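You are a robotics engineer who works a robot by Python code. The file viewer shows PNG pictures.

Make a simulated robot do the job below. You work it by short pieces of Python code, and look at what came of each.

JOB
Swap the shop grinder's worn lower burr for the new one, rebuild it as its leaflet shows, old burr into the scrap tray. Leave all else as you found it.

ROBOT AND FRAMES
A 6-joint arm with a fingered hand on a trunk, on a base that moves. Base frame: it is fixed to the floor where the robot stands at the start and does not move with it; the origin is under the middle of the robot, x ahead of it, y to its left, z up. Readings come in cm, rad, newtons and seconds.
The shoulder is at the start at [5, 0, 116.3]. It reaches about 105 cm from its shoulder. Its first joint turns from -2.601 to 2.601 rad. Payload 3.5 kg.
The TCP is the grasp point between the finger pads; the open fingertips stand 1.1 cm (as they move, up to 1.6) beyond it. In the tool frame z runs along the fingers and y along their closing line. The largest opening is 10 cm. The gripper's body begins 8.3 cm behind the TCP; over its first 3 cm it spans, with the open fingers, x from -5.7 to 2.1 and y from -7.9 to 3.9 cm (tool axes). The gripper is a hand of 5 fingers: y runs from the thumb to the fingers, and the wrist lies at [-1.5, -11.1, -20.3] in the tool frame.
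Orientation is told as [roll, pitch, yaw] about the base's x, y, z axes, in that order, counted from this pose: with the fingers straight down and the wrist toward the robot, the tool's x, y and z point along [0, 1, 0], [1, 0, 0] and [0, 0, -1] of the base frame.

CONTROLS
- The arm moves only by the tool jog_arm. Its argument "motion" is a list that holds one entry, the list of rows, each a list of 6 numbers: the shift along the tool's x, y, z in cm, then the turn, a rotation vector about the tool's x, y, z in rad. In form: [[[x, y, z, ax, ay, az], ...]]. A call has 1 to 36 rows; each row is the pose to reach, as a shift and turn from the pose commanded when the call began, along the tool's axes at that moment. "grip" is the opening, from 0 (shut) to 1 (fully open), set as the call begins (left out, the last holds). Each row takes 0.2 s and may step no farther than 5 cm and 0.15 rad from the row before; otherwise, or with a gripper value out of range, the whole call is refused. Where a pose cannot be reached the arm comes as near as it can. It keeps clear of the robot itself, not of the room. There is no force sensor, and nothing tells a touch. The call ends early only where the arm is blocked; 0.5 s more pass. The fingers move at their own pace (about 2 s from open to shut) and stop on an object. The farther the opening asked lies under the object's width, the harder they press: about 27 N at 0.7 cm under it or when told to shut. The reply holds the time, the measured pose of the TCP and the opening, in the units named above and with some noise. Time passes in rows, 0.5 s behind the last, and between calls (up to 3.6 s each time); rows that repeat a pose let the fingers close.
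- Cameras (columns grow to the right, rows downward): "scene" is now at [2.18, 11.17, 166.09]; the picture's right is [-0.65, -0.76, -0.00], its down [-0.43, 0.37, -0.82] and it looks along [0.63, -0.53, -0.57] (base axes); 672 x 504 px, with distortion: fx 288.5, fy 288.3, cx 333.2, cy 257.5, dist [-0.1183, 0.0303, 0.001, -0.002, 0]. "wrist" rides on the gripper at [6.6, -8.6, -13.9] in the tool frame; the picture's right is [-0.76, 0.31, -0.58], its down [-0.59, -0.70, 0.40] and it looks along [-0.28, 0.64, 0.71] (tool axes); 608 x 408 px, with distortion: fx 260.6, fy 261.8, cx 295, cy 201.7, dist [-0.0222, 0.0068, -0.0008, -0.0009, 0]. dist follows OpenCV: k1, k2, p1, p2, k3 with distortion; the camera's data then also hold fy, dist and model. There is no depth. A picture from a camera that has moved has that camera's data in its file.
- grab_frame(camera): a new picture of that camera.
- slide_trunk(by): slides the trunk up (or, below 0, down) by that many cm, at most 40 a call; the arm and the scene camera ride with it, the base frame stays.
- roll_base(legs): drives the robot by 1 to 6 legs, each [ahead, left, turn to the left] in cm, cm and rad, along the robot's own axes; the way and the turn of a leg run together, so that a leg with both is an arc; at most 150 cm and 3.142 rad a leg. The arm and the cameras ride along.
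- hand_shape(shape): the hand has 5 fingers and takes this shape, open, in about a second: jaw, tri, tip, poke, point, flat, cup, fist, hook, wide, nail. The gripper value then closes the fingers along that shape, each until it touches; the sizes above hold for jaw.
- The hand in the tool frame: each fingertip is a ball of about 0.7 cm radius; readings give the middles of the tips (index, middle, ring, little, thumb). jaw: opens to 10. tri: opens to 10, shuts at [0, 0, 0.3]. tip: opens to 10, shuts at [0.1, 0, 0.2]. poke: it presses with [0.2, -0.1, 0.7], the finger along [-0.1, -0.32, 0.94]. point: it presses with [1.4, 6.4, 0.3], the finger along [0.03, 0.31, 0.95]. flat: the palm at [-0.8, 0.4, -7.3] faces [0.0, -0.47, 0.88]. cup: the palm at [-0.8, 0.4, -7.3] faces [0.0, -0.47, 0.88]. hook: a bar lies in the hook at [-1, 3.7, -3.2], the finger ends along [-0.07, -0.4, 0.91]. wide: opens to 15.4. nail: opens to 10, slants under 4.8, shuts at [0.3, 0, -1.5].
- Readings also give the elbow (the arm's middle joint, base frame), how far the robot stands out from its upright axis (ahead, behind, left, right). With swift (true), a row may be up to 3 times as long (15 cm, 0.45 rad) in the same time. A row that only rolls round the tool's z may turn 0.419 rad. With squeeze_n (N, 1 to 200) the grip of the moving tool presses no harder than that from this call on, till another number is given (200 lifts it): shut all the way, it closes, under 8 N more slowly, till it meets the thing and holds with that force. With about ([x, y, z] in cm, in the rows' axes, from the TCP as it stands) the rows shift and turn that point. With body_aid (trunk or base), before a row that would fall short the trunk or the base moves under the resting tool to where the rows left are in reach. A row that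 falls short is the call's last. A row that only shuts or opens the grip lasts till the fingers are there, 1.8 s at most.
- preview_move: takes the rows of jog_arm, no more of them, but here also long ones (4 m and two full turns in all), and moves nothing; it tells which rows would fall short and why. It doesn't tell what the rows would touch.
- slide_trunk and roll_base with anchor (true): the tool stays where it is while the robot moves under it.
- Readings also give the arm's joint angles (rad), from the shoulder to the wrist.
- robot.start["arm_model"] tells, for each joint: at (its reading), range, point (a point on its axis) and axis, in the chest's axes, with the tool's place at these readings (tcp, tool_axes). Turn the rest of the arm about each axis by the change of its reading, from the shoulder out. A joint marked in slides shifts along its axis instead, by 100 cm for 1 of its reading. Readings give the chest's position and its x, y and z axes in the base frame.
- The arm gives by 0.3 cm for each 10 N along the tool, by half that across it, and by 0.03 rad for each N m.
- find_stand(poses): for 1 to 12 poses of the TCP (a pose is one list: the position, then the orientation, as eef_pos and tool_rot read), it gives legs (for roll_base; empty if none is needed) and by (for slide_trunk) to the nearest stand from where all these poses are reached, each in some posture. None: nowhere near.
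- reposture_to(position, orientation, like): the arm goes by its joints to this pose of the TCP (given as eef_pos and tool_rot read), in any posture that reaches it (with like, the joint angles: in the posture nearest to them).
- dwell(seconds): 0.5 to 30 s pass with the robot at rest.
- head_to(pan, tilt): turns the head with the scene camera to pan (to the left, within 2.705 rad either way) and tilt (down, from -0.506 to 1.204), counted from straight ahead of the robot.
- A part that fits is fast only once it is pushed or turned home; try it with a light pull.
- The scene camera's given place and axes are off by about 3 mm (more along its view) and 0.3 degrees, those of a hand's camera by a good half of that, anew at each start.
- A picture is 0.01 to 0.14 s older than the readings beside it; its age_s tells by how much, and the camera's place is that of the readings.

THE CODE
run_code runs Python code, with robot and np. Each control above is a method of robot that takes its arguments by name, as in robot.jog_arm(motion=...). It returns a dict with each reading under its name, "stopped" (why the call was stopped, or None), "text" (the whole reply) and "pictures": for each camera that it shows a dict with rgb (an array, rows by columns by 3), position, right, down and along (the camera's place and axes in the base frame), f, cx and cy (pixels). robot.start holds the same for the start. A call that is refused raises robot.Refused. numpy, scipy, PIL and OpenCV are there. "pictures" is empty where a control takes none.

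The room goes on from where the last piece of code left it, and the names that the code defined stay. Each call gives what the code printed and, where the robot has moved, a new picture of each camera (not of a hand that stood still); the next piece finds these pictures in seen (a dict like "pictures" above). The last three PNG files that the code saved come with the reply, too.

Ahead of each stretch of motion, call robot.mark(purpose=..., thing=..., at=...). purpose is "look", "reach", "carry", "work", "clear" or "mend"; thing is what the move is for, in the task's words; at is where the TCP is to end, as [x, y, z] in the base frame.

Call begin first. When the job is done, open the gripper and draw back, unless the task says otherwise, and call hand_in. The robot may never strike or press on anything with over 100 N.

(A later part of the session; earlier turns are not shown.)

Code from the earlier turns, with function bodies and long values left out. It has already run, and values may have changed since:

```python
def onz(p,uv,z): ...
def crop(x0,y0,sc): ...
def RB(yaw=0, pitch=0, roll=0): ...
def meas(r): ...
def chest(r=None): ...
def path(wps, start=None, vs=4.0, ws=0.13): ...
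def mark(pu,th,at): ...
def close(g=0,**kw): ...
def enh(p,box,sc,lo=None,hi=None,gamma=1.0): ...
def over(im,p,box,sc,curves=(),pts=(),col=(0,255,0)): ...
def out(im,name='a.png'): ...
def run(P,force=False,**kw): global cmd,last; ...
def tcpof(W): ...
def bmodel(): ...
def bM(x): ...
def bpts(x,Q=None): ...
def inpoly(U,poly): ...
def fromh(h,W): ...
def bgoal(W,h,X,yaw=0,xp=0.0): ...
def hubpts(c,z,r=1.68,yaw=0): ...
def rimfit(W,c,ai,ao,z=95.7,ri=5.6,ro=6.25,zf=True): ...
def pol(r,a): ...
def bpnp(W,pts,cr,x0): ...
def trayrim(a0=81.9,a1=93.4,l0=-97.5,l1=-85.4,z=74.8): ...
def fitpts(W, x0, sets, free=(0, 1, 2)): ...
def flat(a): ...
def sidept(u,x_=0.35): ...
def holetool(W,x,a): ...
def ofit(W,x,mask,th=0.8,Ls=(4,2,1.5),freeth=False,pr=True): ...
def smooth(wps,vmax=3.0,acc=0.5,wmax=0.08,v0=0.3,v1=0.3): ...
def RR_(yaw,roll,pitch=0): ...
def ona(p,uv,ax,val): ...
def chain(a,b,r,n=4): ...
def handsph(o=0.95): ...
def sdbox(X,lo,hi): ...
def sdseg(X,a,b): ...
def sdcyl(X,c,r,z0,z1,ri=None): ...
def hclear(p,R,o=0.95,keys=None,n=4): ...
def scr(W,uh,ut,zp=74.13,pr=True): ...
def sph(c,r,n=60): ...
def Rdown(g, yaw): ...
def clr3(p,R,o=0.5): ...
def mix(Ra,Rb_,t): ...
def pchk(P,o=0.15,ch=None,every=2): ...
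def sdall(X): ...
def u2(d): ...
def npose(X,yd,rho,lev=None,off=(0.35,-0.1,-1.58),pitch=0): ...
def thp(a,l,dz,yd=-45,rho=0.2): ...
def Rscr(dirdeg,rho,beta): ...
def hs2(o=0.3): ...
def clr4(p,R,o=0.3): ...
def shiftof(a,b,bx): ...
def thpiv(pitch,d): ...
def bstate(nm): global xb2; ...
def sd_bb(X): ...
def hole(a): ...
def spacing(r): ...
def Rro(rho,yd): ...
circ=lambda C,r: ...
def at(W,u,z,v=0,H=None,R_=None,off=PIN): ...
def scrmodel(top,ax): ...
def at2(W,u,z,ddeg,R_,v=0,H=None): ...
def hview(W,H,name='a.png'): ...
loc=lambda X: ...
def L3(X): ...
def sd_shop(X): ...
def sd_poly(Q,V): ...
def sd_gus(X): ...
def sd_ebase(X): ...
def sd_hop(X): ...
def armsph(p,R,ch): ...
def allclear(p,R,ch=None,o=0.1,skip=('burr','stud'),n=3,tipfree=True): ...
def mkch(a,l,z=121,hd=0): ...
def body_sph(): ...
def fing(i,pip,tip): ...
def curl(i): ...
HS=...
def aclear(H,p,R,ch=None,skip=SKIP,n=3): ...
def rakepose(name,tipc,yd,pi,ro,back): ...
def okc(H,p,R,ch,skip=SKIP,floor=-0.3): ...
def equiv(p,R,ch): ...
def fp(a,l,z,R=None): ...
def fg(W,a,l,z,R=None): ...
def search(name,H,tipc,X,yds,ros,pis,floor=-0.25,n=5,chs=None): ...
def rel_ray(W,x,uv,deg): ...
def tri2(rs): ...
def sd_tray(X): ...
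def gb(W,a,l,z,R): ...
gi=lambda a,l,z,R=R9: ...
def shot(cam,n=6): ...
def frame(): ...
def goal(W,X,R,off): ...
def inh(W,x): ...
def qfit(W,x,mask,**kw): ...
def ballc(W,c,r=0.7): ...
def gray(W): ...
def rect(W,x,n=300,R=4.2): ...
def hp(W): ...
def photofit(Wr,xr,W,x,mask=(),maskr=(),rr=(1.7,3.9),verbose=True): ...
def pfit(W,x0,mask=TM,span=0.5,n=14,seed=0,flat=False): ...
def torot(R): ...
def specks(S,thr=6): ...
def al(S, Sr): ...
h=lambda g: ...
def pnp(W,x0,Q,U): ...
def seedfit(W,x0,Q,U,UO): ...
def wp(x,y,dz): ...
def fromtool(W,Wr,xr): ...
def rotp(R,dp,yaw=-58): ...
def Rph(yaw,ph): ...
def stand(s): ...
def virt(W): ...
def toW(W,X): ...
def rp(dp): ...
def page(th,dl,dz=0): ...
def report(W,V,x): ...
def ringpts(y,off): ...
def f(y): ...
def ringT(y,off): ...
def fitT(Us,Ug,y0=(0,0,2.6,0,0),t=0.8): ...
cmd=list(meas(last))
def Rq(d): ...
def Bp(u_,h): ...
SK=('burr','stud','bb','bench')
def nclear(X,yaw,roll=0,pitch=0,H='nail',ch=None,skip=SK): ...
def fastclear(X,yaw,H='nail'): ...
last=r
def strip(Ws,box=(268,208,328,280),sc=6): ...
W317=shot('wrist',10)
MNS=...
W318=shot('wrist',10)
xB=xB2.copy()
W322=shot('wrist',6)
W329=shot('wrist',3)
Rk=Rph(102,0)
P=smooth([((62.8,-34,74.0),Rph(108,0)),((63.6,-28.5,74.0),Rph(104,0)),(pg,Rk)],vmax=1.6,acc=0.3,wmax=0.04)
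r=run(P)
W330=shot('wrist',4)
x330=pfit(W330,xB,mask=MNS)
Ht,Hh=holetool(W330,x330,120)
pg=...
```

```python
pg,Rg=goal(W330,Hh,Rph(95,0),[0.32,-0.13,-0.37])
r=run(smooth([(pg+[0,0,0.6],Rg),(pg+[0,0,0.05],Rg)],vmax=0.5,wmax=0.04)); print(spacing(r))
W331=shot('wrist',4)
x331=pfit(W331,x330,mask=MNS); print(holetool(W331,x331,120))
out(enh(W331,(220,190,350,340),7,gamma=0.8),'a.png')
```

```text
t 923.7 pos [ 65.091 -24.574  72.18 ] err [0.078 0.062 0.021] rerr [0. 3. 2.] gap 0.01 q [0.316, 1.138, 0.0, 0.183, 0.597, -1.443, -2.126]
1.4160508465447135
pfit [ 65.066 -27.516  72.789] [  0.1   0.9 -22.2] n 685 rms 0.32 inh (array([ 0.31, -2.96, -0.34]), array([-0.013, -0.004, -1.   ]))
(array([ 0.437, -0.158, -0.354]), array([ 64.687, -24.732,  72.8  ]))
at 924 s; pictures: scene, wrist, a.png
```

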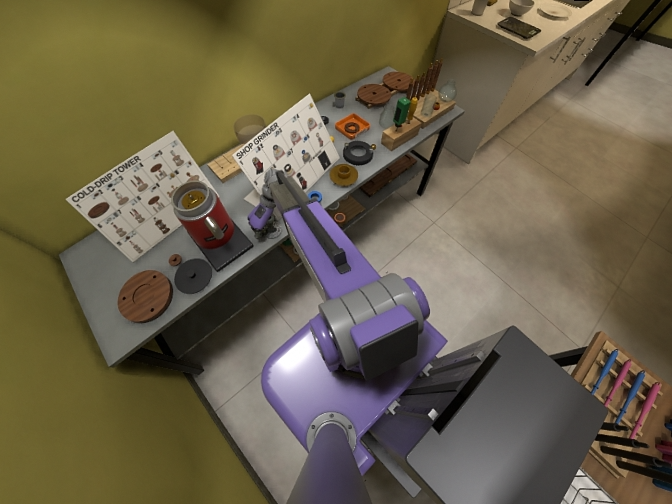

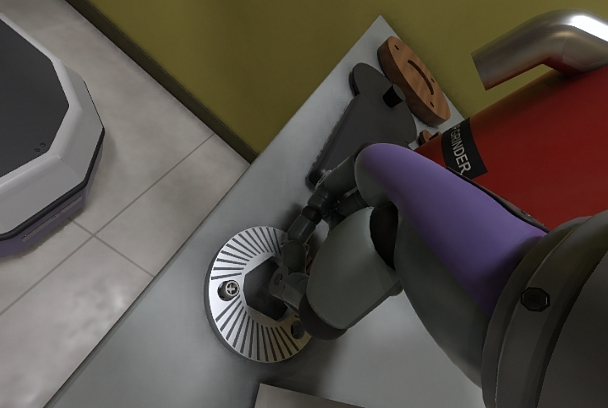

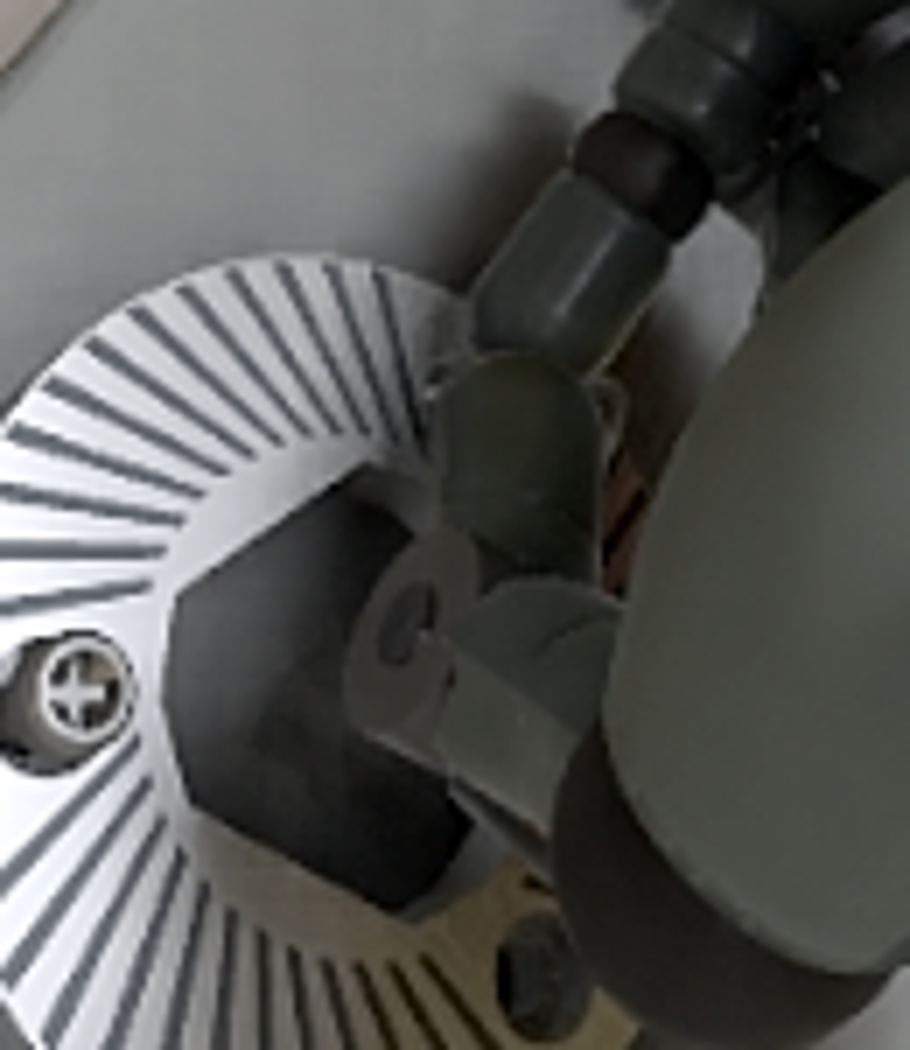

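```python
r=run([(cmd[0]+cmd[1]@np.array([0.11,-0.02,0.03]),cmd[1].copy())])
r=close(0.14)
W332=shot('wrist',6)
out(enh(W332,(250,200,340,300),10,gamma=0.7),'a.png')
```

```text
t 924.3 pos [ 64.876 -24.763  72.24 ] err [-0.029 -0.097  0.111] rerr [0. 3. 2.] gap 0.01 q [0.318, 1.136, 0.0, 0.182, 0.597, -1.443, -2.129]
t 925.8 pos [ 64.873 -24.753  72.23 ] err [-0.032 -0.088  0.101] rerr [0. 3. 2.] gap 1.4 q [0.318, 1.136, 0.0, 0.182, 0.597, -1.443, -2.129]
tips [[0.26, 1.52, -1.56], [-0.88, -1.27, -3.46], [-2.42, -1.66, -4.23], [-3.27, -1.6, -5.14], [0.26, -1.47, -1.57]]
at 926 s; pictures: scene, wrist, a.png
```

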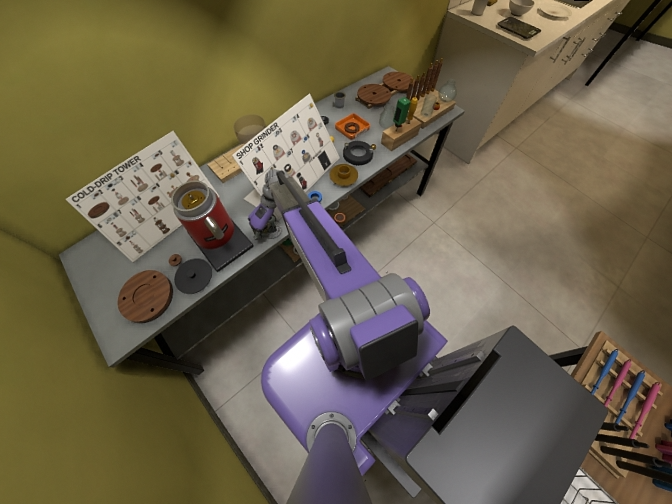

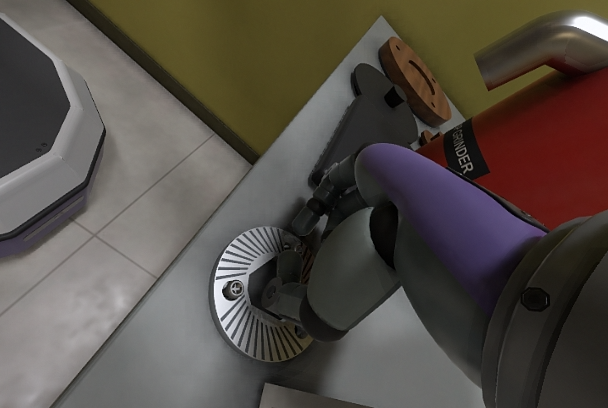

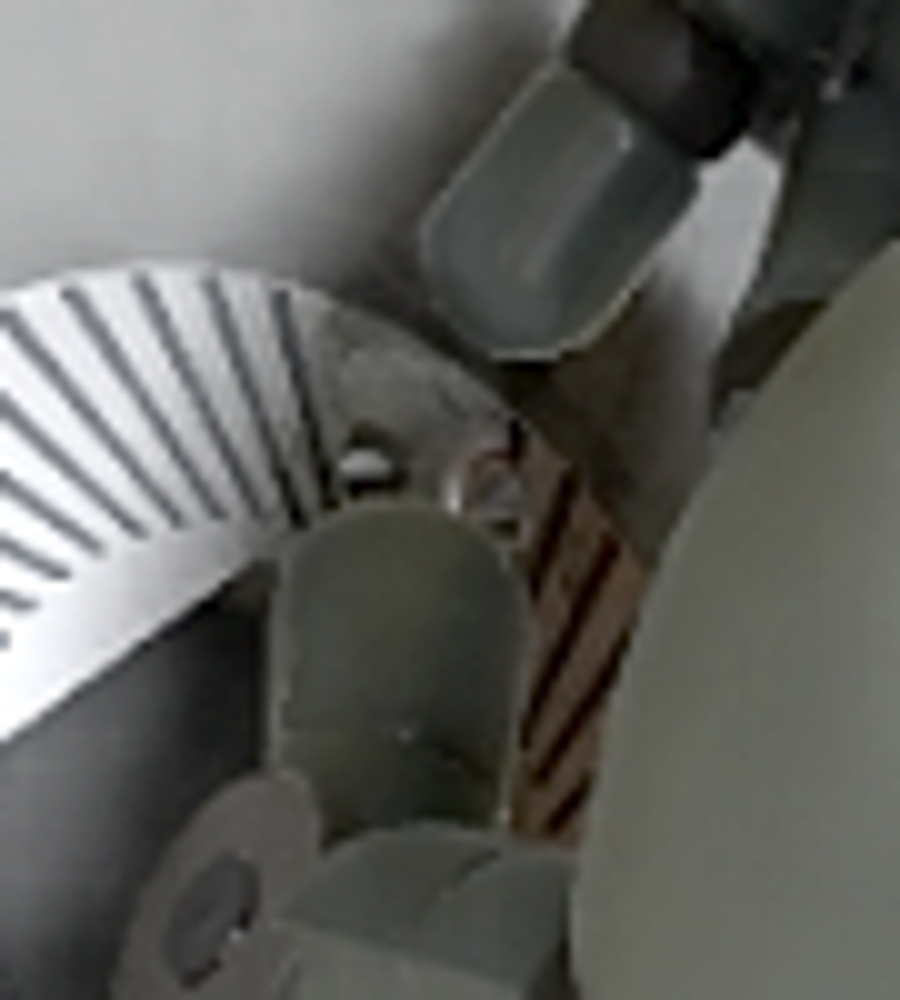

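```python
mark('clear','screw',cmd[0]+[0,0,3])
pp=cmd[0].copy(); RR=cmd[1].copy()
r=run(smooth([(pp+[0,0,1.2],RR),(pp+RR@np.array([-0.9,-0.6,-2.2]),RR)],vmax=1.0))
W333=shot('wrist',8)
out(enh(W333,(210,200,320,320),9,gamma=0.7),'a.png')
```

```text
t 927.1 pos [ 65.86  -25.306  74.44 ] err [ 0.007 -0.116  0.112] rerr [0. 3. 2.] gap 1.4 q [0.321, 1.175, 0.0, 0.183, 0.593, -1.477, -2.112]
at 927 s; pictures: scene, wrist, a.png
```

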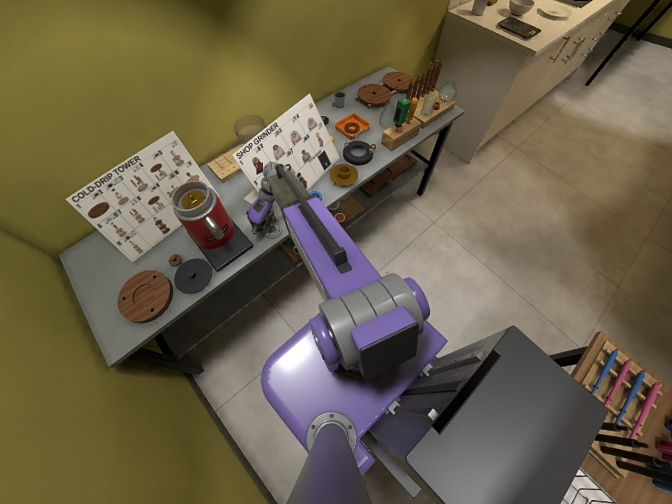

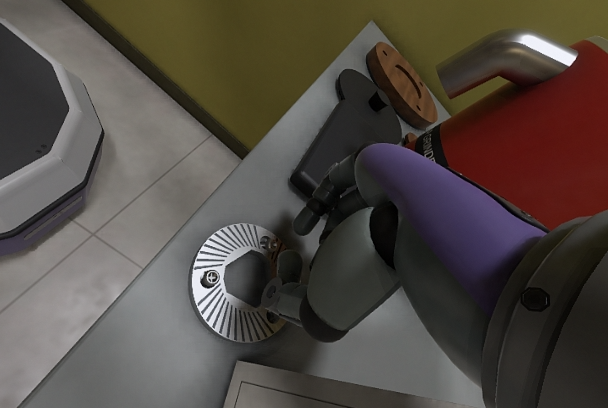

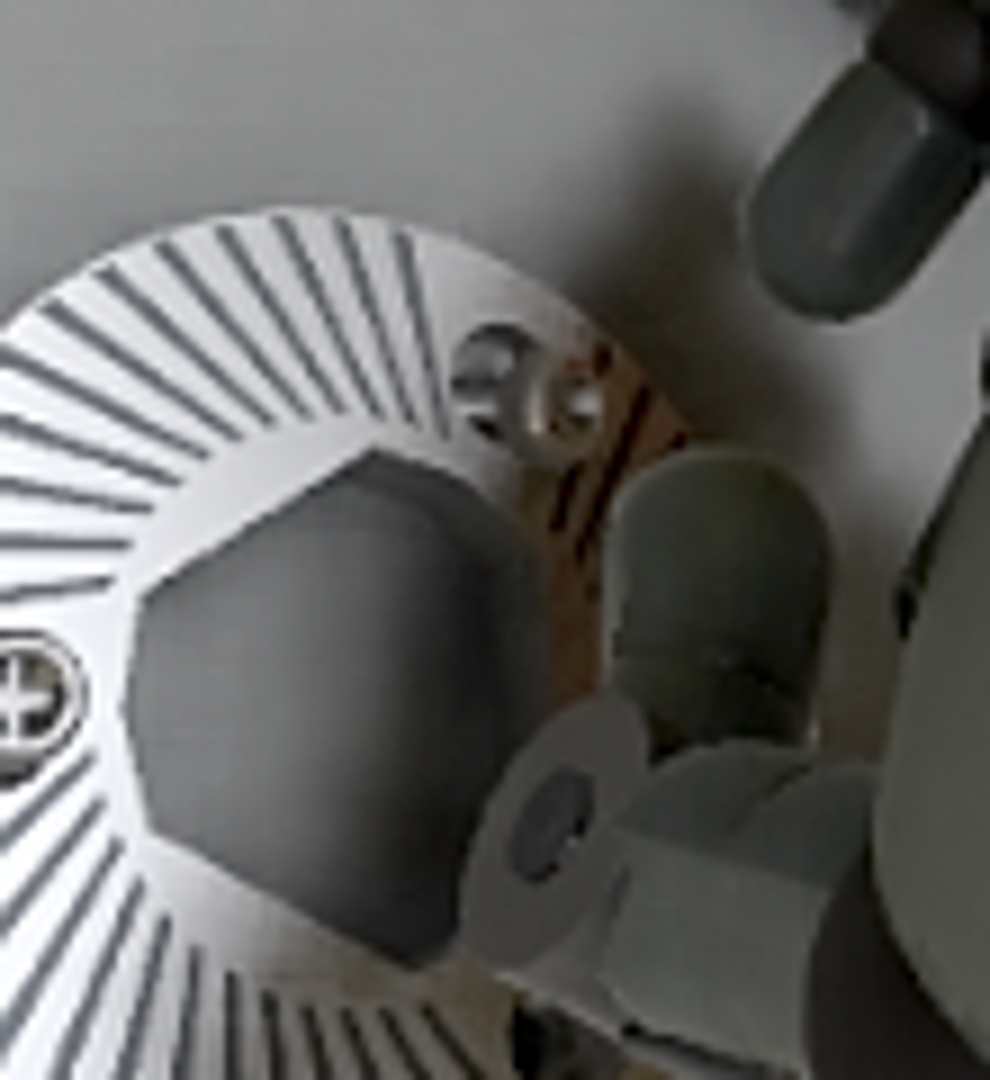

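```python
x333=pfit(W333,x330,mask=MNS)
box=(195,220,295,300)
im=enh(W333,box,11,gamma=0.7)
cs=[]
for a in (120,240):
    Hh=bpts(x333,np.array([pol(2.81,a)]))[0]; cs+= [circ(Hh,0.5),circ(Hh+[0,0,0.55],0.42)]
out(over(im,W333,np.array(box),11,cs),'a.png'); out(enh(W333,(252,226,288,262),26,gamma=0.7),'b.png')
```

```text
pfit [ 65.024 -27.703  72.908] [ -0.3   0.3 -22.6] n 734 rms 0.45 inh (array([ 1.02, -2.29,  1.73]), array([-0.003,  0.005, -1.   ]))
at 927 s; pictures: a.png, b.png
```

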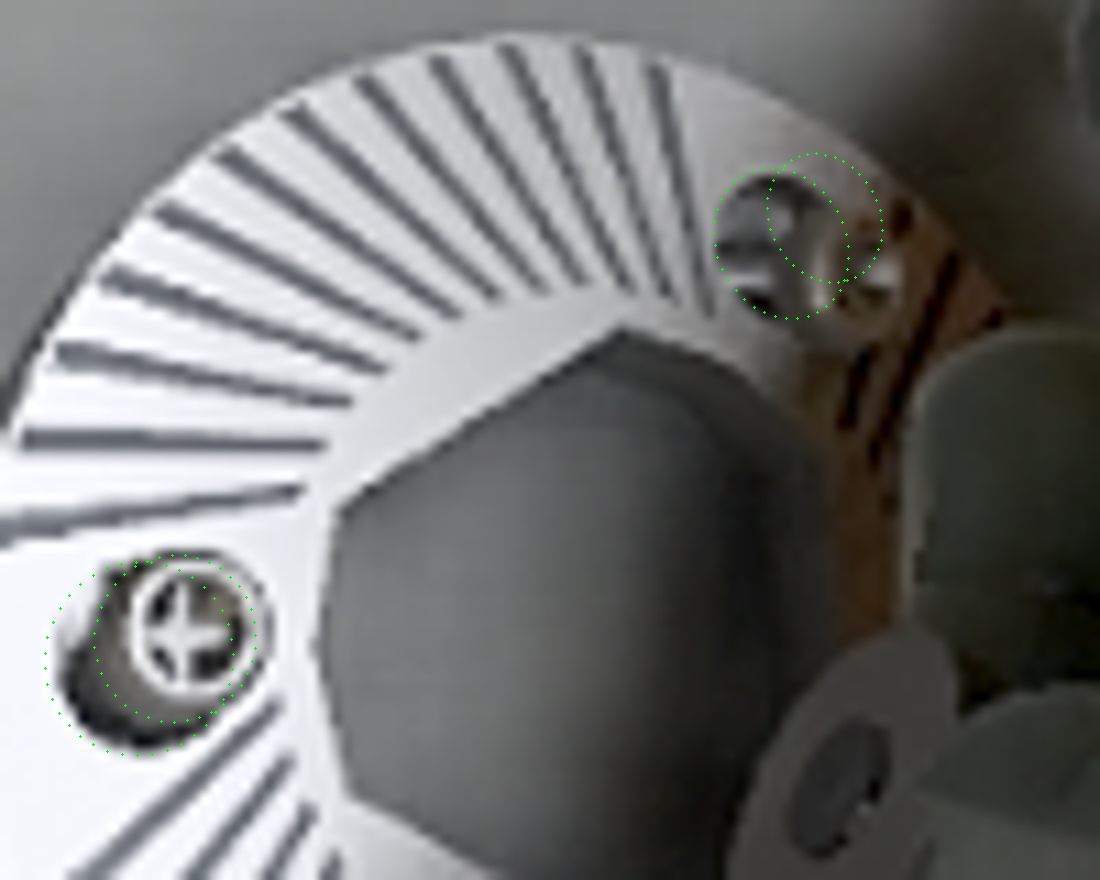

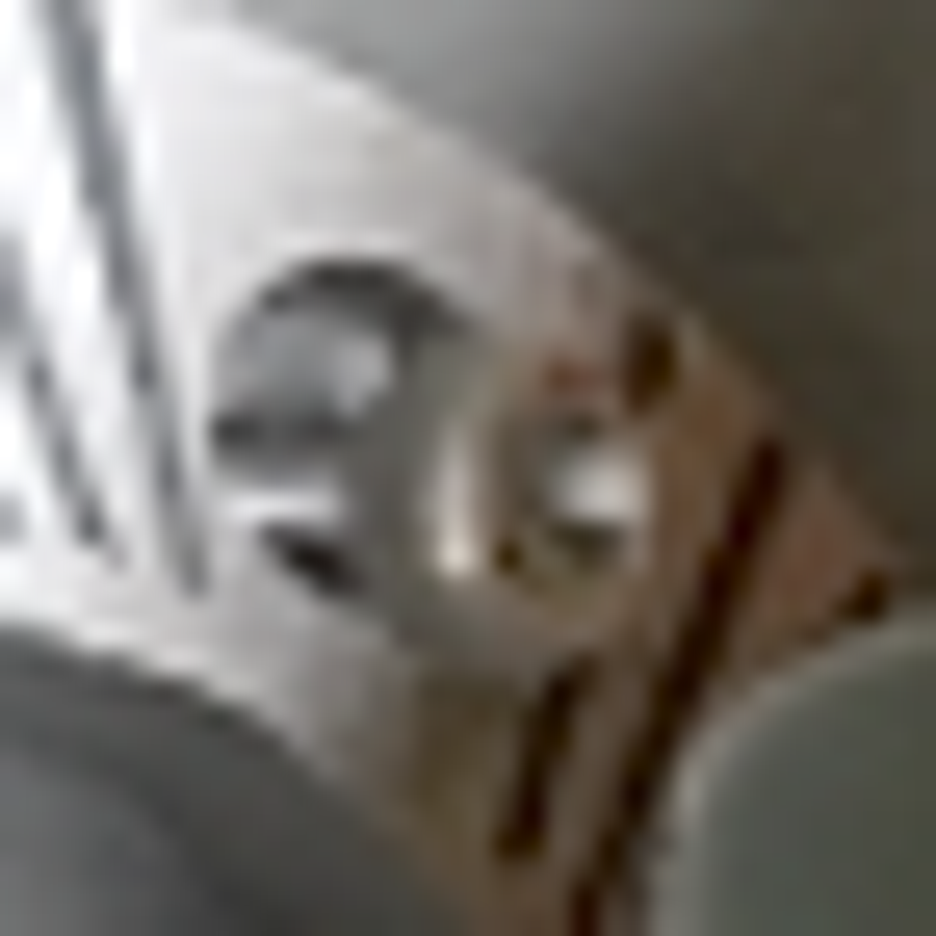

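```python
c=crop(252,226,26); uv=c(555,490)
Ht,Hh=holetool(W333,x333,120); pt,Rt=tcpof(W333)
for h in (0.3,0.45,0.6,0.75):
    X=onz(W333,uv,Hh[2]+h); print(h,(X-Hh).round(2),(Rt.T@(X-Hh)).round(2))
c1=crop(195,220,11); H1=holetool(W333,x333,240)[1]
for h in (0.55,0.7): print('s1',(onz(W333,c1(190,628),H1[2]+h)-H1).round(2))
x332=pfit(W332,x331,mask=MNS); H2=holetool(W332,x332,120)[1]
c2=crop(250,200,10)
for h in (0.3,0.45,0.6,0.75): print(h,(onz(W332,c2(495,495),H2[2]+h)-H2).round(2))
print(HS['nail'][HS['nail'][:,2]>-3].round(2))
```

```text
0.3 [0.48 0.01 0.3 ] [-0.48 -0.03 -0.3 ]
0.45 [ 0.43 -0.08  0.45] [-0.42 -0.12 -0.45]
0.6 [ 0.38 -0.18  0.6 ] [-0.36 -0.21 -0.6 ]
0.75 [ 0.33 -0.28  0.75] [-0.3  -0.3  -0.75]
s1 [0.03 0.08 0.55]
s1 [0.01 0.03 0.7 ]
pfit [ 64.962 -27.598  72.704] [  0.    0.3 -22.4] n 679 rms 0.34 inh (array([ 0.1 , -2.86, -0.42]), array([-0.003, -0.003, -1.   ]))
0.3 [0.52 0.1  0.3 ]
0.45 [ 0.45 -0.01  0.45]
0.6 [ 0.38 -0.12  0.6 ]
0.75 [ 0.31 -0.22  0.75]
[[ 0.35  1.6  -1.5   0.72]
 [ 0.38  2.13 -1.87  0.72]
 [ 0.42  2.66 -2.23  0.72]
 [ 0.45  3.2  -2.6   0.72]
 [ 0.45  3.2  -2.6   0.8 ]
 [ 0.5   3.74 -2.93  0.8 ]
 [ 0.2  -1.65 -1.5   0.75]
 [ 0.2  -2.16 -1.7   0.75]
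 [ 0.2  -2.68 -1.9   0.75]
 [ 0.2  -3.2  -2.1   0.75]
 [-0.3  -3.81 -2.25  0.85]
 [ 0.2  -3.81 -2.25  0.85]
 [ 0.7  -3.81 -2.25  0.85]
 [ 0.2  -4.11 -2.8   1.2 ]]
at 927 s; pictures: none, as the robot has not moved
```

```python
for yw in (90,85,80,75):
    pg,Rg=goal(W333,Hh,Rph(yw,0),[2.05,-0.1,-0.6]); print(yw,pg,aclear(HS['nail'],pg,Rg,chest(),skip=SK,n=3))
```

```text
90 [ 66.724 -24.674  71.989] [(0.2, 'shop', [-4.0, -6.0, -11.0]), (1.2, 'plate', [1.0, 5.0, -4.0]), (2.3, 'ebase', [0.0, -4.0, -3.0])]
85 [ 66.725 -24.853  71.989] [(0.6, 'shop', [-4.0, -5.0, -12.0]), (1.4, 'plate', [1.0, 5.0, -4.0]), (2.2, 'ebase', [0.0, -4.0, -3.0])]
80 [ 66.71  -25.031  71.989] [(1.1, 'shop', [-4.0, -5.0, -12.0]), (1.5, 'plate', [1.0, 5.0, -4.0]), (2.2, 'ebase', [0.0, -4.0, -3.0])]
75 [ 66.68  -25.208  71.989] [(1.6, 'shop', [-4.0, -5.0, -12.0]), (1.7, 'plate', [1.0, 5.0, -4.0]), (2.2, 'ebase', [-0.0, -4.0, -2.0])]
at 927 s; pictures: none, as the robot has not moved
```

```python
Rk=Rph(80,0)
pa,Rg=goal(W333,Hh,Rk,[2.1,-0.1,-0.55]); pb,_=goal(W333,Hh,Rk,[1.45,-0.1,-0.55])
mark('work','screw',pb)
P=smooth([(pa+[0,0,1.3],Rg),(pa+[0,0,0.05],Rg)],vmax=0.6,wmax=0.06)
r=run(P,grip=0,squeeze_n=8)
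W334=shot('wrist',4)
x334=pfit(W334,x330,mask=MNS); print(holetool(W334,x334,120))
out(enh(W334,(230,200,330,290),10,gamma=0.7),'a.png')
```

```text
t 929.0 pos [ 66.77 -24.89  72.17] err [0.01  0.15  0.081] rerr [4. 0. 1.] gap 0.0 q [0.333, 1.127, 0.0, 0.175, 0.675, -1.299, -1.953]
pfit [ 65.076 -27.511  72.727] [  0.2   0.6 -22.2] n 668 rms 0.22 inh (array([ 1.23, -2.89, -0.52]), array([-0.013,  0.002, -1.   ]))
(array([ 2.094, -0.218, -0.526]), array([ 64.694, -24.727,  72.742]))
at 929 s; pictures: scene, wrist, a.png
```

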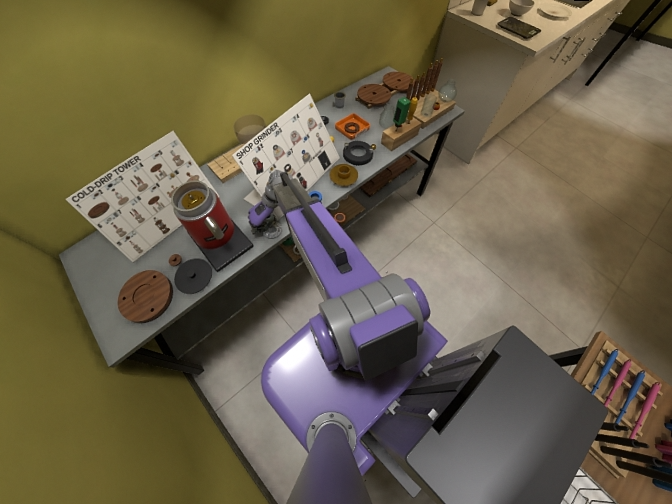

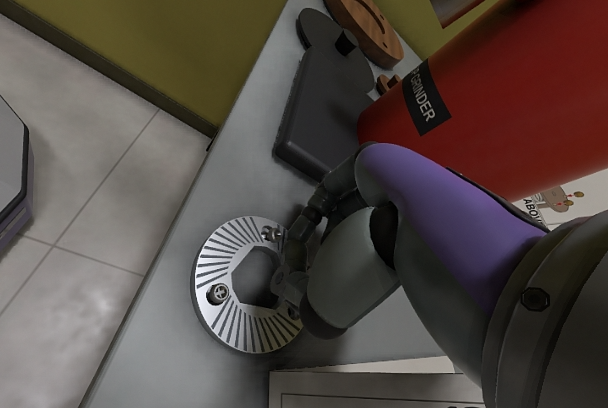

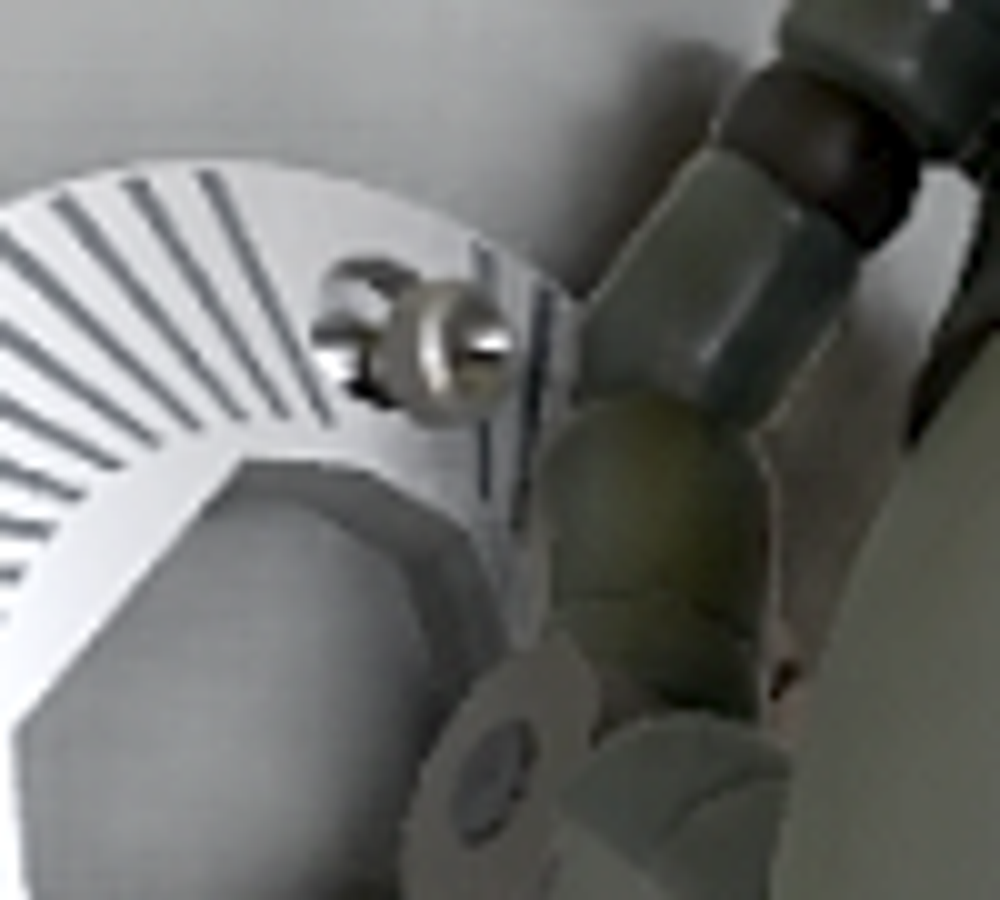

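```python
Ht,Hh=holetool(W334,x334,120); pt,Rt=tcpof(W334); c=crop(230,200,10)
for h in (0.4,0.55,0.7): print(h,(Rt.T@(onz(W334,c(472,352),Hh[2]+h)-Hh)).round(2))
for h in (-0.1,-0.3): print(h,(Rt.T@(onz(W334,c(325,350),Hh[2]+h)-Hh)).round(2))
pb,Rg=goal(W334,Hh,Rk,[1.25,-0.1,-0.55])
r=run(path([(pb,Rg)],vs=0.17))
W335=shot('wrist',4)
x335=pfit(W335,x334,mask=MNS); print(holetool(W335,x335,120))
out(enh(W335,(230,200,330,290),10,gamma=0.7),'a.png')
```

```text
0.4 [-0.5  -0.02 -0.4 ]
0.55 [-0.45 -0.12 -0.55]
0.7 [-0.39 -0.22 -0.7 ]
-0.1 [ 0.19 -0.3   0.1 ]
-0.3 [ 0.13 -0.18  0.3 ]
t 930.7 pos [ 65.769 -24.999  72.06 ] err [-0.137  0.01  -0.   ] rerr [ 2.  5. -1.] gap 0.0 q [0.337, 1.122, 0.0, 0.168, 0.667, -1.297, -1.951]
pfit [ 64.991 -27.654  72.842] [  0.1   0.6 -21.9] n 663 rms 0.22 inh (array([ 0.4 , -2.7 , -0.59]), array([-0.008, -0.005, -1.   ]))
(array([ 1.276, -0.034, -0.611]), array([ 64.596, -24.872,  72.851]))
at 931 s; pictures: scene, wrist, a.png
```

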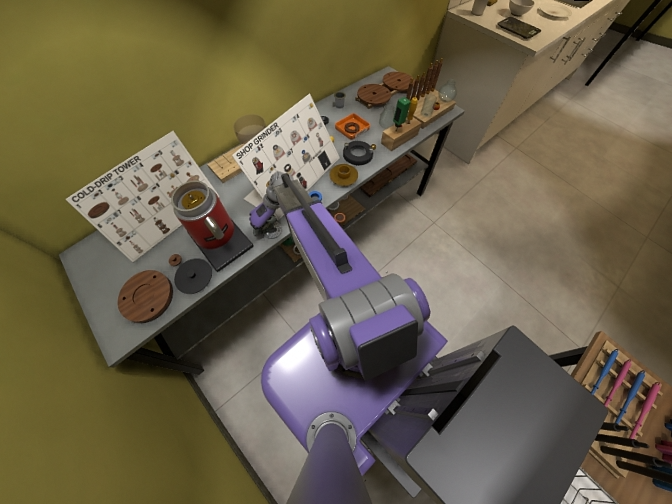

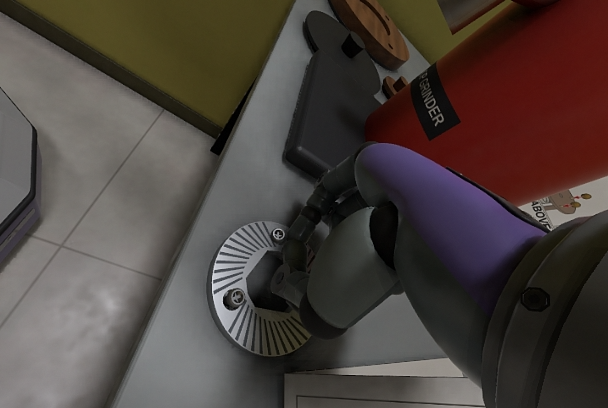

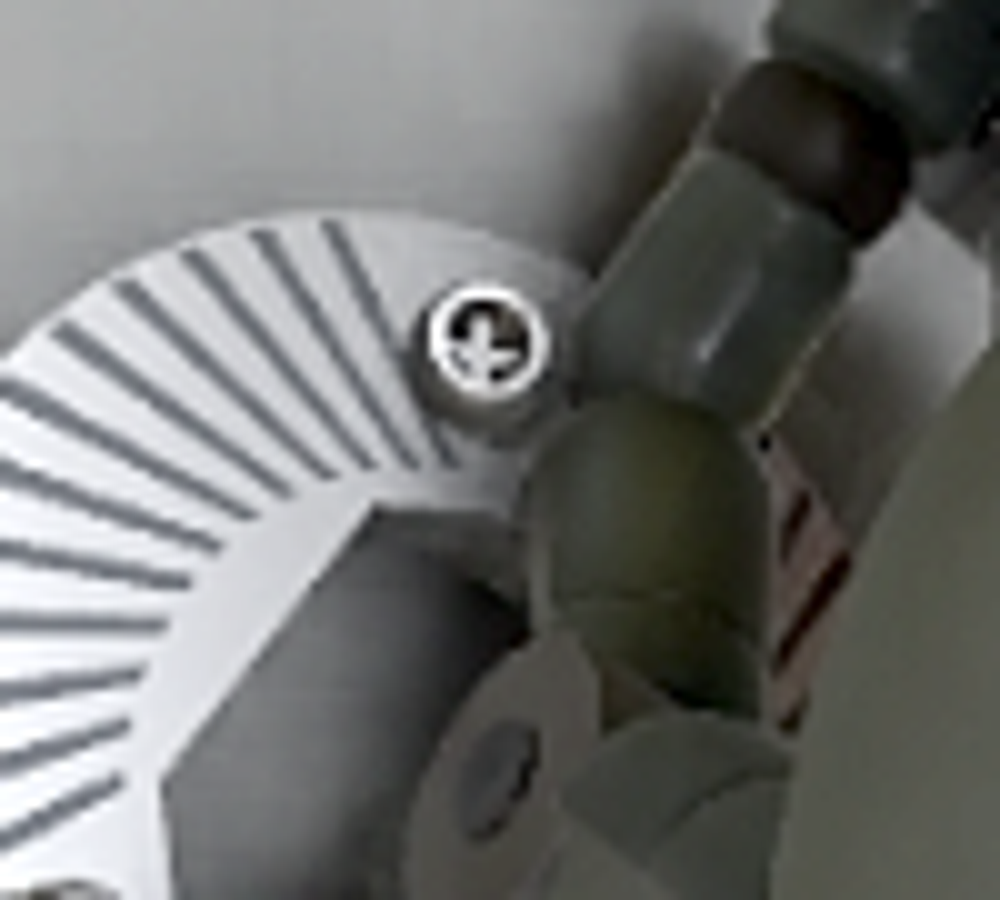

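```python
Hp=np.r_[HS['nail'][HS['nail'][:,2]<-3.5],[[0.27,0.12,0.04,0.7],[0.37,0.45,-0.9,0.72],[0.5,1.0,-2.3,0.8],[0.6,2.2,-4,0.9],[-3,1,-1.5,1.2],[-4.5,1,-2.5,1.2],[-1.2,1.5,-2,1.2]]]
HS['poke']=Hp
C0=np.array([65.03,-27.56,72.9]); uu=np.r_[u2(97)[:2],0]
for yw,rl in ((80,0),(80,10),(80,-10),(70,10),(70,-10),(60,-10)):
    Rk=RB(np.radians(yw),0,np.radians(rl))
    print(yw,rl,(Rk@[0,0,-10]).round(1),[aclear(Hp,C0+uu*s-Rk@np.array([0.27,0.12,0.04]),Rk,chest(),skip=SK,n=2) for s in (0.3,5.7)])
```

```text
80 0 [ 0.  0. 10.] [[(1.1, 'shop', [-3.0, -2.0, -5.0]), (3.2, 'ebase', [-3.0, 1.0, -2.0])], [(1.4, 'plate', [1.0, 5.0, -4.0]), (3.6, 'shop', [-4.0, -6.0, -11.0])]]
80 10 [ 1.7 -0.3  9.8] [[(-0.2, 'shop', [-4.0, -1.0, -10.0]), (2.6, 'ebase', [-4.0, 1.0, -2.0])], [(1.4, 'plate', [1.0, 5.0, -4.0]), (1.4, 'shop', [-4.0, -6.0, -11.0])]]
80 -10 [-1.7  0.3  9.8] [[(2.1, 'shop', [-3.0, -2.0, -5.0]), (3.6, 'ebase', [-3.0, 1.0, -2.0])], [(1.3, 'plate', [1.0, 5.0, -4.0]), (5.6, 'body', [-4.0, 2.0, -9.0])]]
70 10 [ 1.6 -0.6  9.8] [[(-0.1, 'shop', [-4.0, -1.0, -10.0]), (2.0, 'ebase', [-4.0, 1.0, -2.0])], [(1.4, 'plate', [1.0, 5.0, -4.0]), (2.4, 'shop', [-4.0, -5.0, -12.0])]]
70 -10 [-1.6  0.6  9.8] [[(1.8, 'shop', [-4.0, 1.0, -2.0]), (3.2, 'ebase', [-3.0, 1.0, -2.0])], [(1.3, 'plate', [1.0, 5.0, -4.0]), (5.3, 'spout', [1.0, 5.0, -8.0])]]
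60 -10 [-1.5  0.9  9.8] [[(1.1, 'shop', [-4.0, 1.0, -2.0]), (2.8, 'ebase', [-3.0, 1.0, -2.0])], [(1.3, 'plate', [1.0, 5.0, -4.0]), (5.1, 'spout', [1.0, 5.0, -8.0])]]
at 931 s; pictures: none, as the robot has not moved
```

```python
Rk=RB(np.radians(80),0,np.radians(-10)); BO=np.array([0.27,0.12,0.04])
ph=C0+uu*0.3-Rk@BO+[0,0,3.3]
mark('reach','new burr',ph-[0,0,3.3])
r=run(smooth([(cmd[0]+[0.15,0,1.4],cmd[1]),(ph,Rk)],vmax=1.6,wmax=0.07))
r=robot.hand_shape(shape='poke'); last=r; print(r['fingertips'],r['finger_gap'])
W336=shot('wrist',4)
x336=pfit(W336,x335,mask=MNS)
out(enh(W336,(180,170,380,370),5,gamma=0.7),'a.png')
```

```text
t 932.4 pos [ 65.241 -27.335  76.37 ] err [0.014 0.09  0.084] rerr [-1.  2.  4.] gap 0.0 q [0.393, 1.162, 0.0, 0.12, 0.712, -1.237, -2.098]
[[0.3, 0.58, 0.03], [-0.97, -0.76, -2.56], [-2.4, -1.39, -3.31], [-3.73, -1.33, -4.13], [1.2, 0.11, -3.69]] 0.0
pfit [ 65.021 -27.511  72.763] [ -0.    0.3 -22.3] n 1054 rms 0.69 inh (array([ 0.74, -0.15,  3.63]), array([-0.177, -0.001, -0.984]))
at 934 s; pictures: scene, wrist, a.png
```

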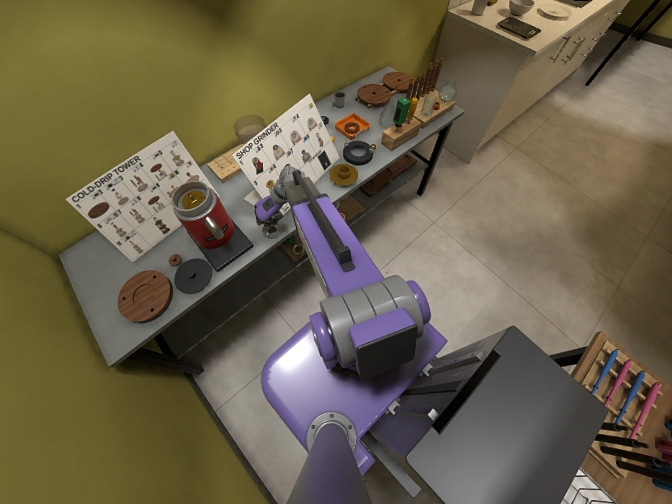

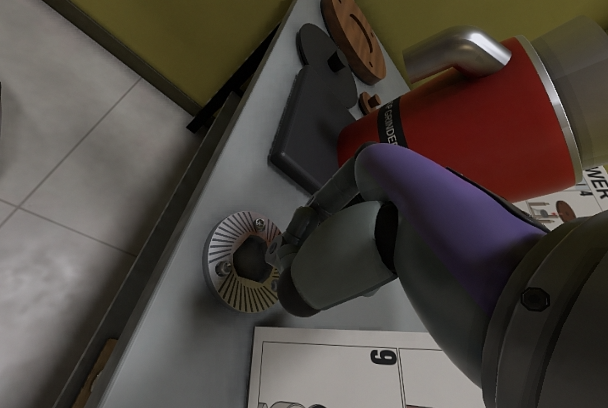

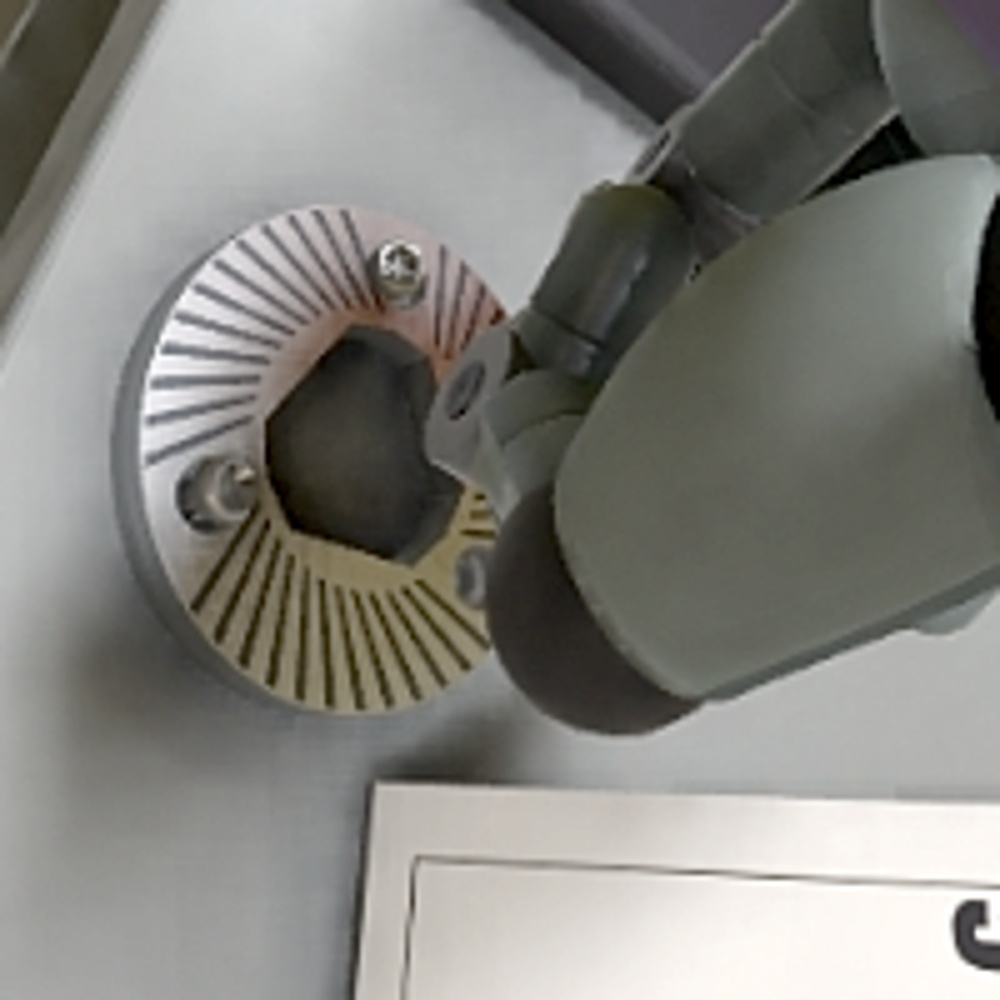

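```python
BO=np.array([0.3,0.58,0.03])
Cc=bpts(x336,np.zeros((1,3)))[0]; print(Cc); Cc[2]=72.92
pa,Rg=goal(W336,Cc+uu*0.25,Rk,BO); pb=pa+uu*5.35
mark('work','new burr',pb)
r=run(smooth([(pa+[0,0,1.5],Rg),(pa,Rg)],vmax=1.0,wmax=0.06))
W337=shot('wrist',2)
r=run(smooth([(pb,Rg)],vmax=0.8,acc=0.2,v0=0.25,v1=0.2))
W338=shot('wrist',4)
xg=x336.copy(); xg[:2]+=uu[:2]*4.5
x338=pfit(W338,xg,mask=MNS,span=0.8)
out(np.hstack([enh(W,(200,170,380,350),4,gamma=0.7) for W in (W337,W338)]),'a.png')
```

```text
[ 65.021 -27.511  72.763]
t 935.5 pos [ 65.176 -27.855  72.99 ] err [-0.069  0.079  0.166] rerr [-2.  4. -2.] gap 0.0 q [0.398, 1.114, 0.0, 0.136, 0.724, -1.201, -2.129]
t 937.7 pos [ 64.643 -22.642  72.9  ] err [ 0.05  -0.018  0.076] rerr [-2.  4.  0.] gap 0.0 q [0.311, 1.094, 0.0, 0.115, 0.744, -1.134, -2.08]
pfit [ 64.329 -23.664  72.681] [ -0.1   0.4 -20.8] n 618 rms 0.24 inh (array([ 0.02, -1.07,  0.24]), array([-0.178, -0.001, -0.984]))
at 938 s; pictures: scene, wrist, a.png
```

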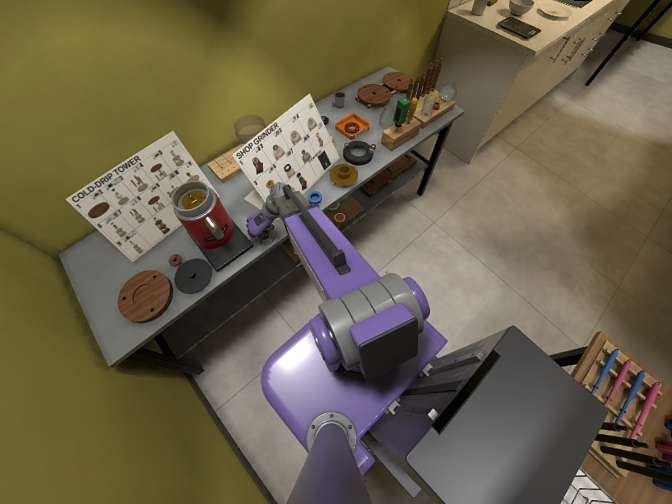

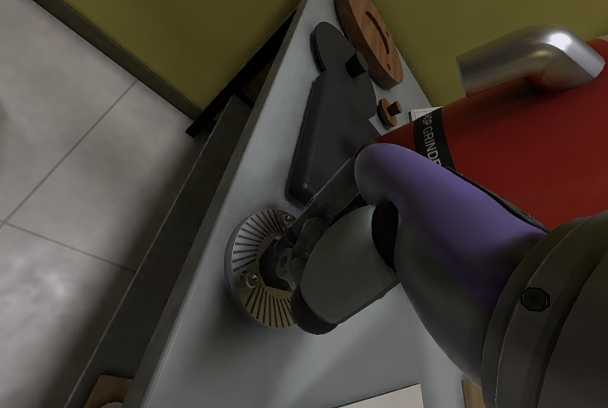

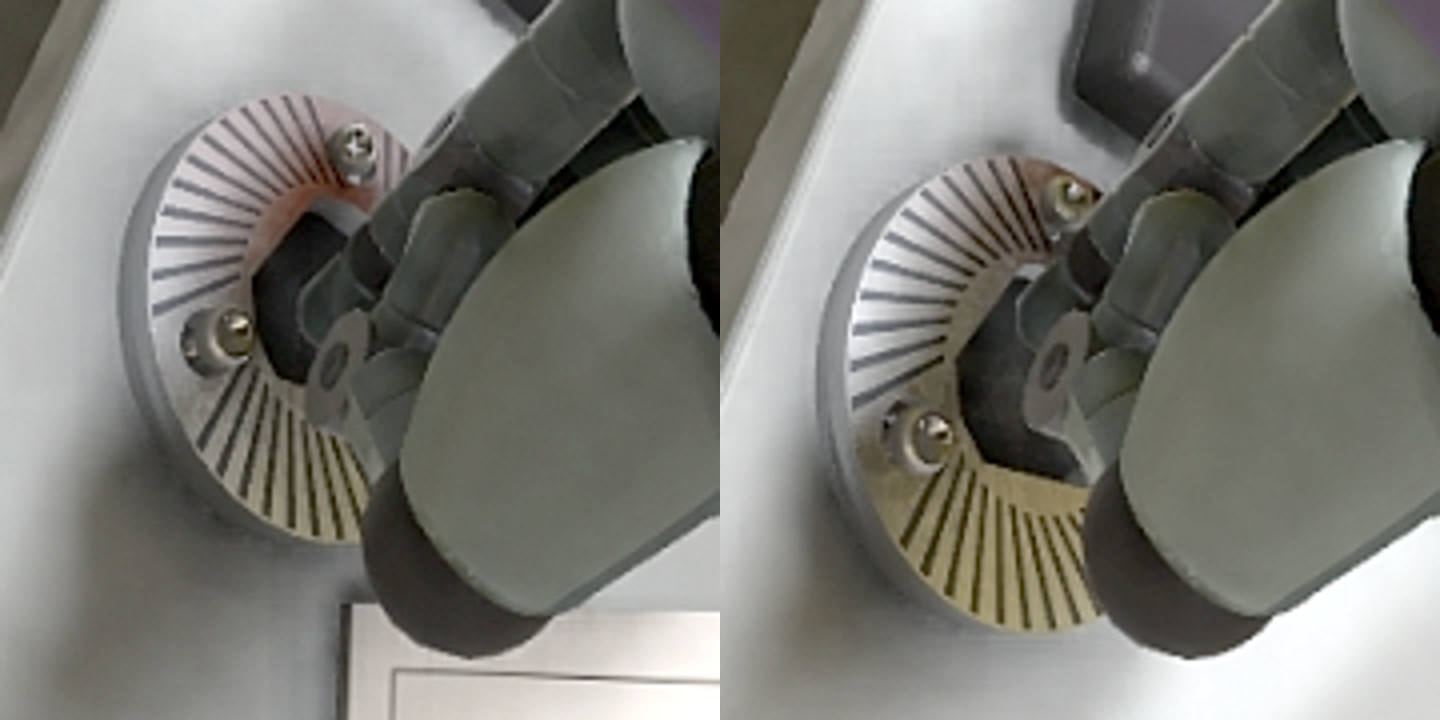

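```python
xB=x338.copy(); print(hole(0))
for dl in (0,0.7):
  for yw in (-10,-20,-30,-40):
    Rk=Rph(yw,0); pg=hole(0)+[0,dl,0]-Rk@np.array([0.3,-0.1,-0.4])
    pq=hole(0)+[0,dl,0]-Rk@np.array([2.1,-0.1,-0.55])
    print(dl,yw,aclear(HS['nail'],pg,Rk,chest(),skip=SK,n=2),aclear(HS['nail'],pq,Rk,chest(),skip=SK,n=1))
print(HS.keys())
for dl in (0,0.7):
  for yw in (-30,-45):
    Rk=Rph(yw,0); pg=np.array([64.33,-23.66+dl,72.9])
    print(dl,yw,aclear(HS['nailopen'],pg,Rk,chest(),skip=SK,n=3))
```

```text
[ 66.955 -24.663  72.664]
0 -10 [(0.4, 'shop', [-4.0, 2.0, -5.0]), (3.7, 'ebase', [-3.0, 3.0, -4.0])] [(-0.1, 'shop', [-3.0, 3.0, -4.0])]
0 -20 [(0.9, 'shop', [-4.0, 2.0, -5.0]), (3.6, 'ebase', [-3.0, 3.0, -4.0])] [(-0.0, 'shop', [-3.0, 3.0, -4.0])]
0 -30 [(1.3, 'shop', [-3.0, 3.0, -4.0]), (2.7, 'spout', [7.0, -9.0, -15.0])] [(0.7, 'shop', [-3.0, 3.0, -4.0])]
0 -40 [(1.0, 'spout', [7.0, -9.0, -15.0]), (1.5, 'shop', [-3.0, 3.0, -4.0])] [(0.7, 'shop', [1.0, 5.0, -5.0])]
0.7 -10 [(1.0, 'shop', [-4.0, 2.0, -5.0]), (4.1, 'ebase', [-3.0, 3.0, -4.0])] [(0.0, 'shop', [-4.0, 2.0, -5.0])]
0.7 -20 [(1.3, 'shop', [-4.0, 2.0, -5.0]), (3.6, 'plate', [1.0, -4.0, -2.0])] [(0.6, 'shop', [-3.0, 3.0, -4.0])]
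0.7 -30 [(1.9, 'shop', [-3.0, 3.0, -4.0]), (2.2, 'spout', [7.0, -9.0, -15.0])] [(1.0, 'shop', [-3.0, 3.0, -4.0])]
0.7 -40 [(0.5, 'spout', [7.0, -9.0, -15.0]), (2.1, 'shop', [-3.0, 3.0, -4.0])] [(1.3, 'shop', [1.0, 5.0, -4.0])]
dict_keys(['jaw', 'tri', 'point', 'hook', 'nail', 'nailopen', 'poke'])
0 -30 [(3.5, 'ebase', [0.0, 6.0, 0.0]), (3.8, 'shop', [0.0, 5.0, -4.0]), (4.2, 'plate', [0.0, -6.0, -2.0])]
0 -45 [(1.2, 'spout', [7.0, -9.0, -15.0]), (2.6, 'ebase', [0.0, 6.0, 0.0]), (2.8, 'shop', [0.0, 5.0, -4.0])]
0.7 -30 [(3.8, 'plate', [0.0, -6.0, -2.0]), (3.9, 'spout', [7.0, -9.0, -15.0]), (4.2, 'ebase', [0.0, 6.0, 0.0])]
0.7 -45 [(0.9, 'spout', [7.0, -9.0, -15.0]), (2.6, 'plate', [0.0, -6.0, -2.0]), (3.3, 'ebase', [0.0, 6.0, 0.0])]
at 938 s; pictures: none, as the robot has not moved
```

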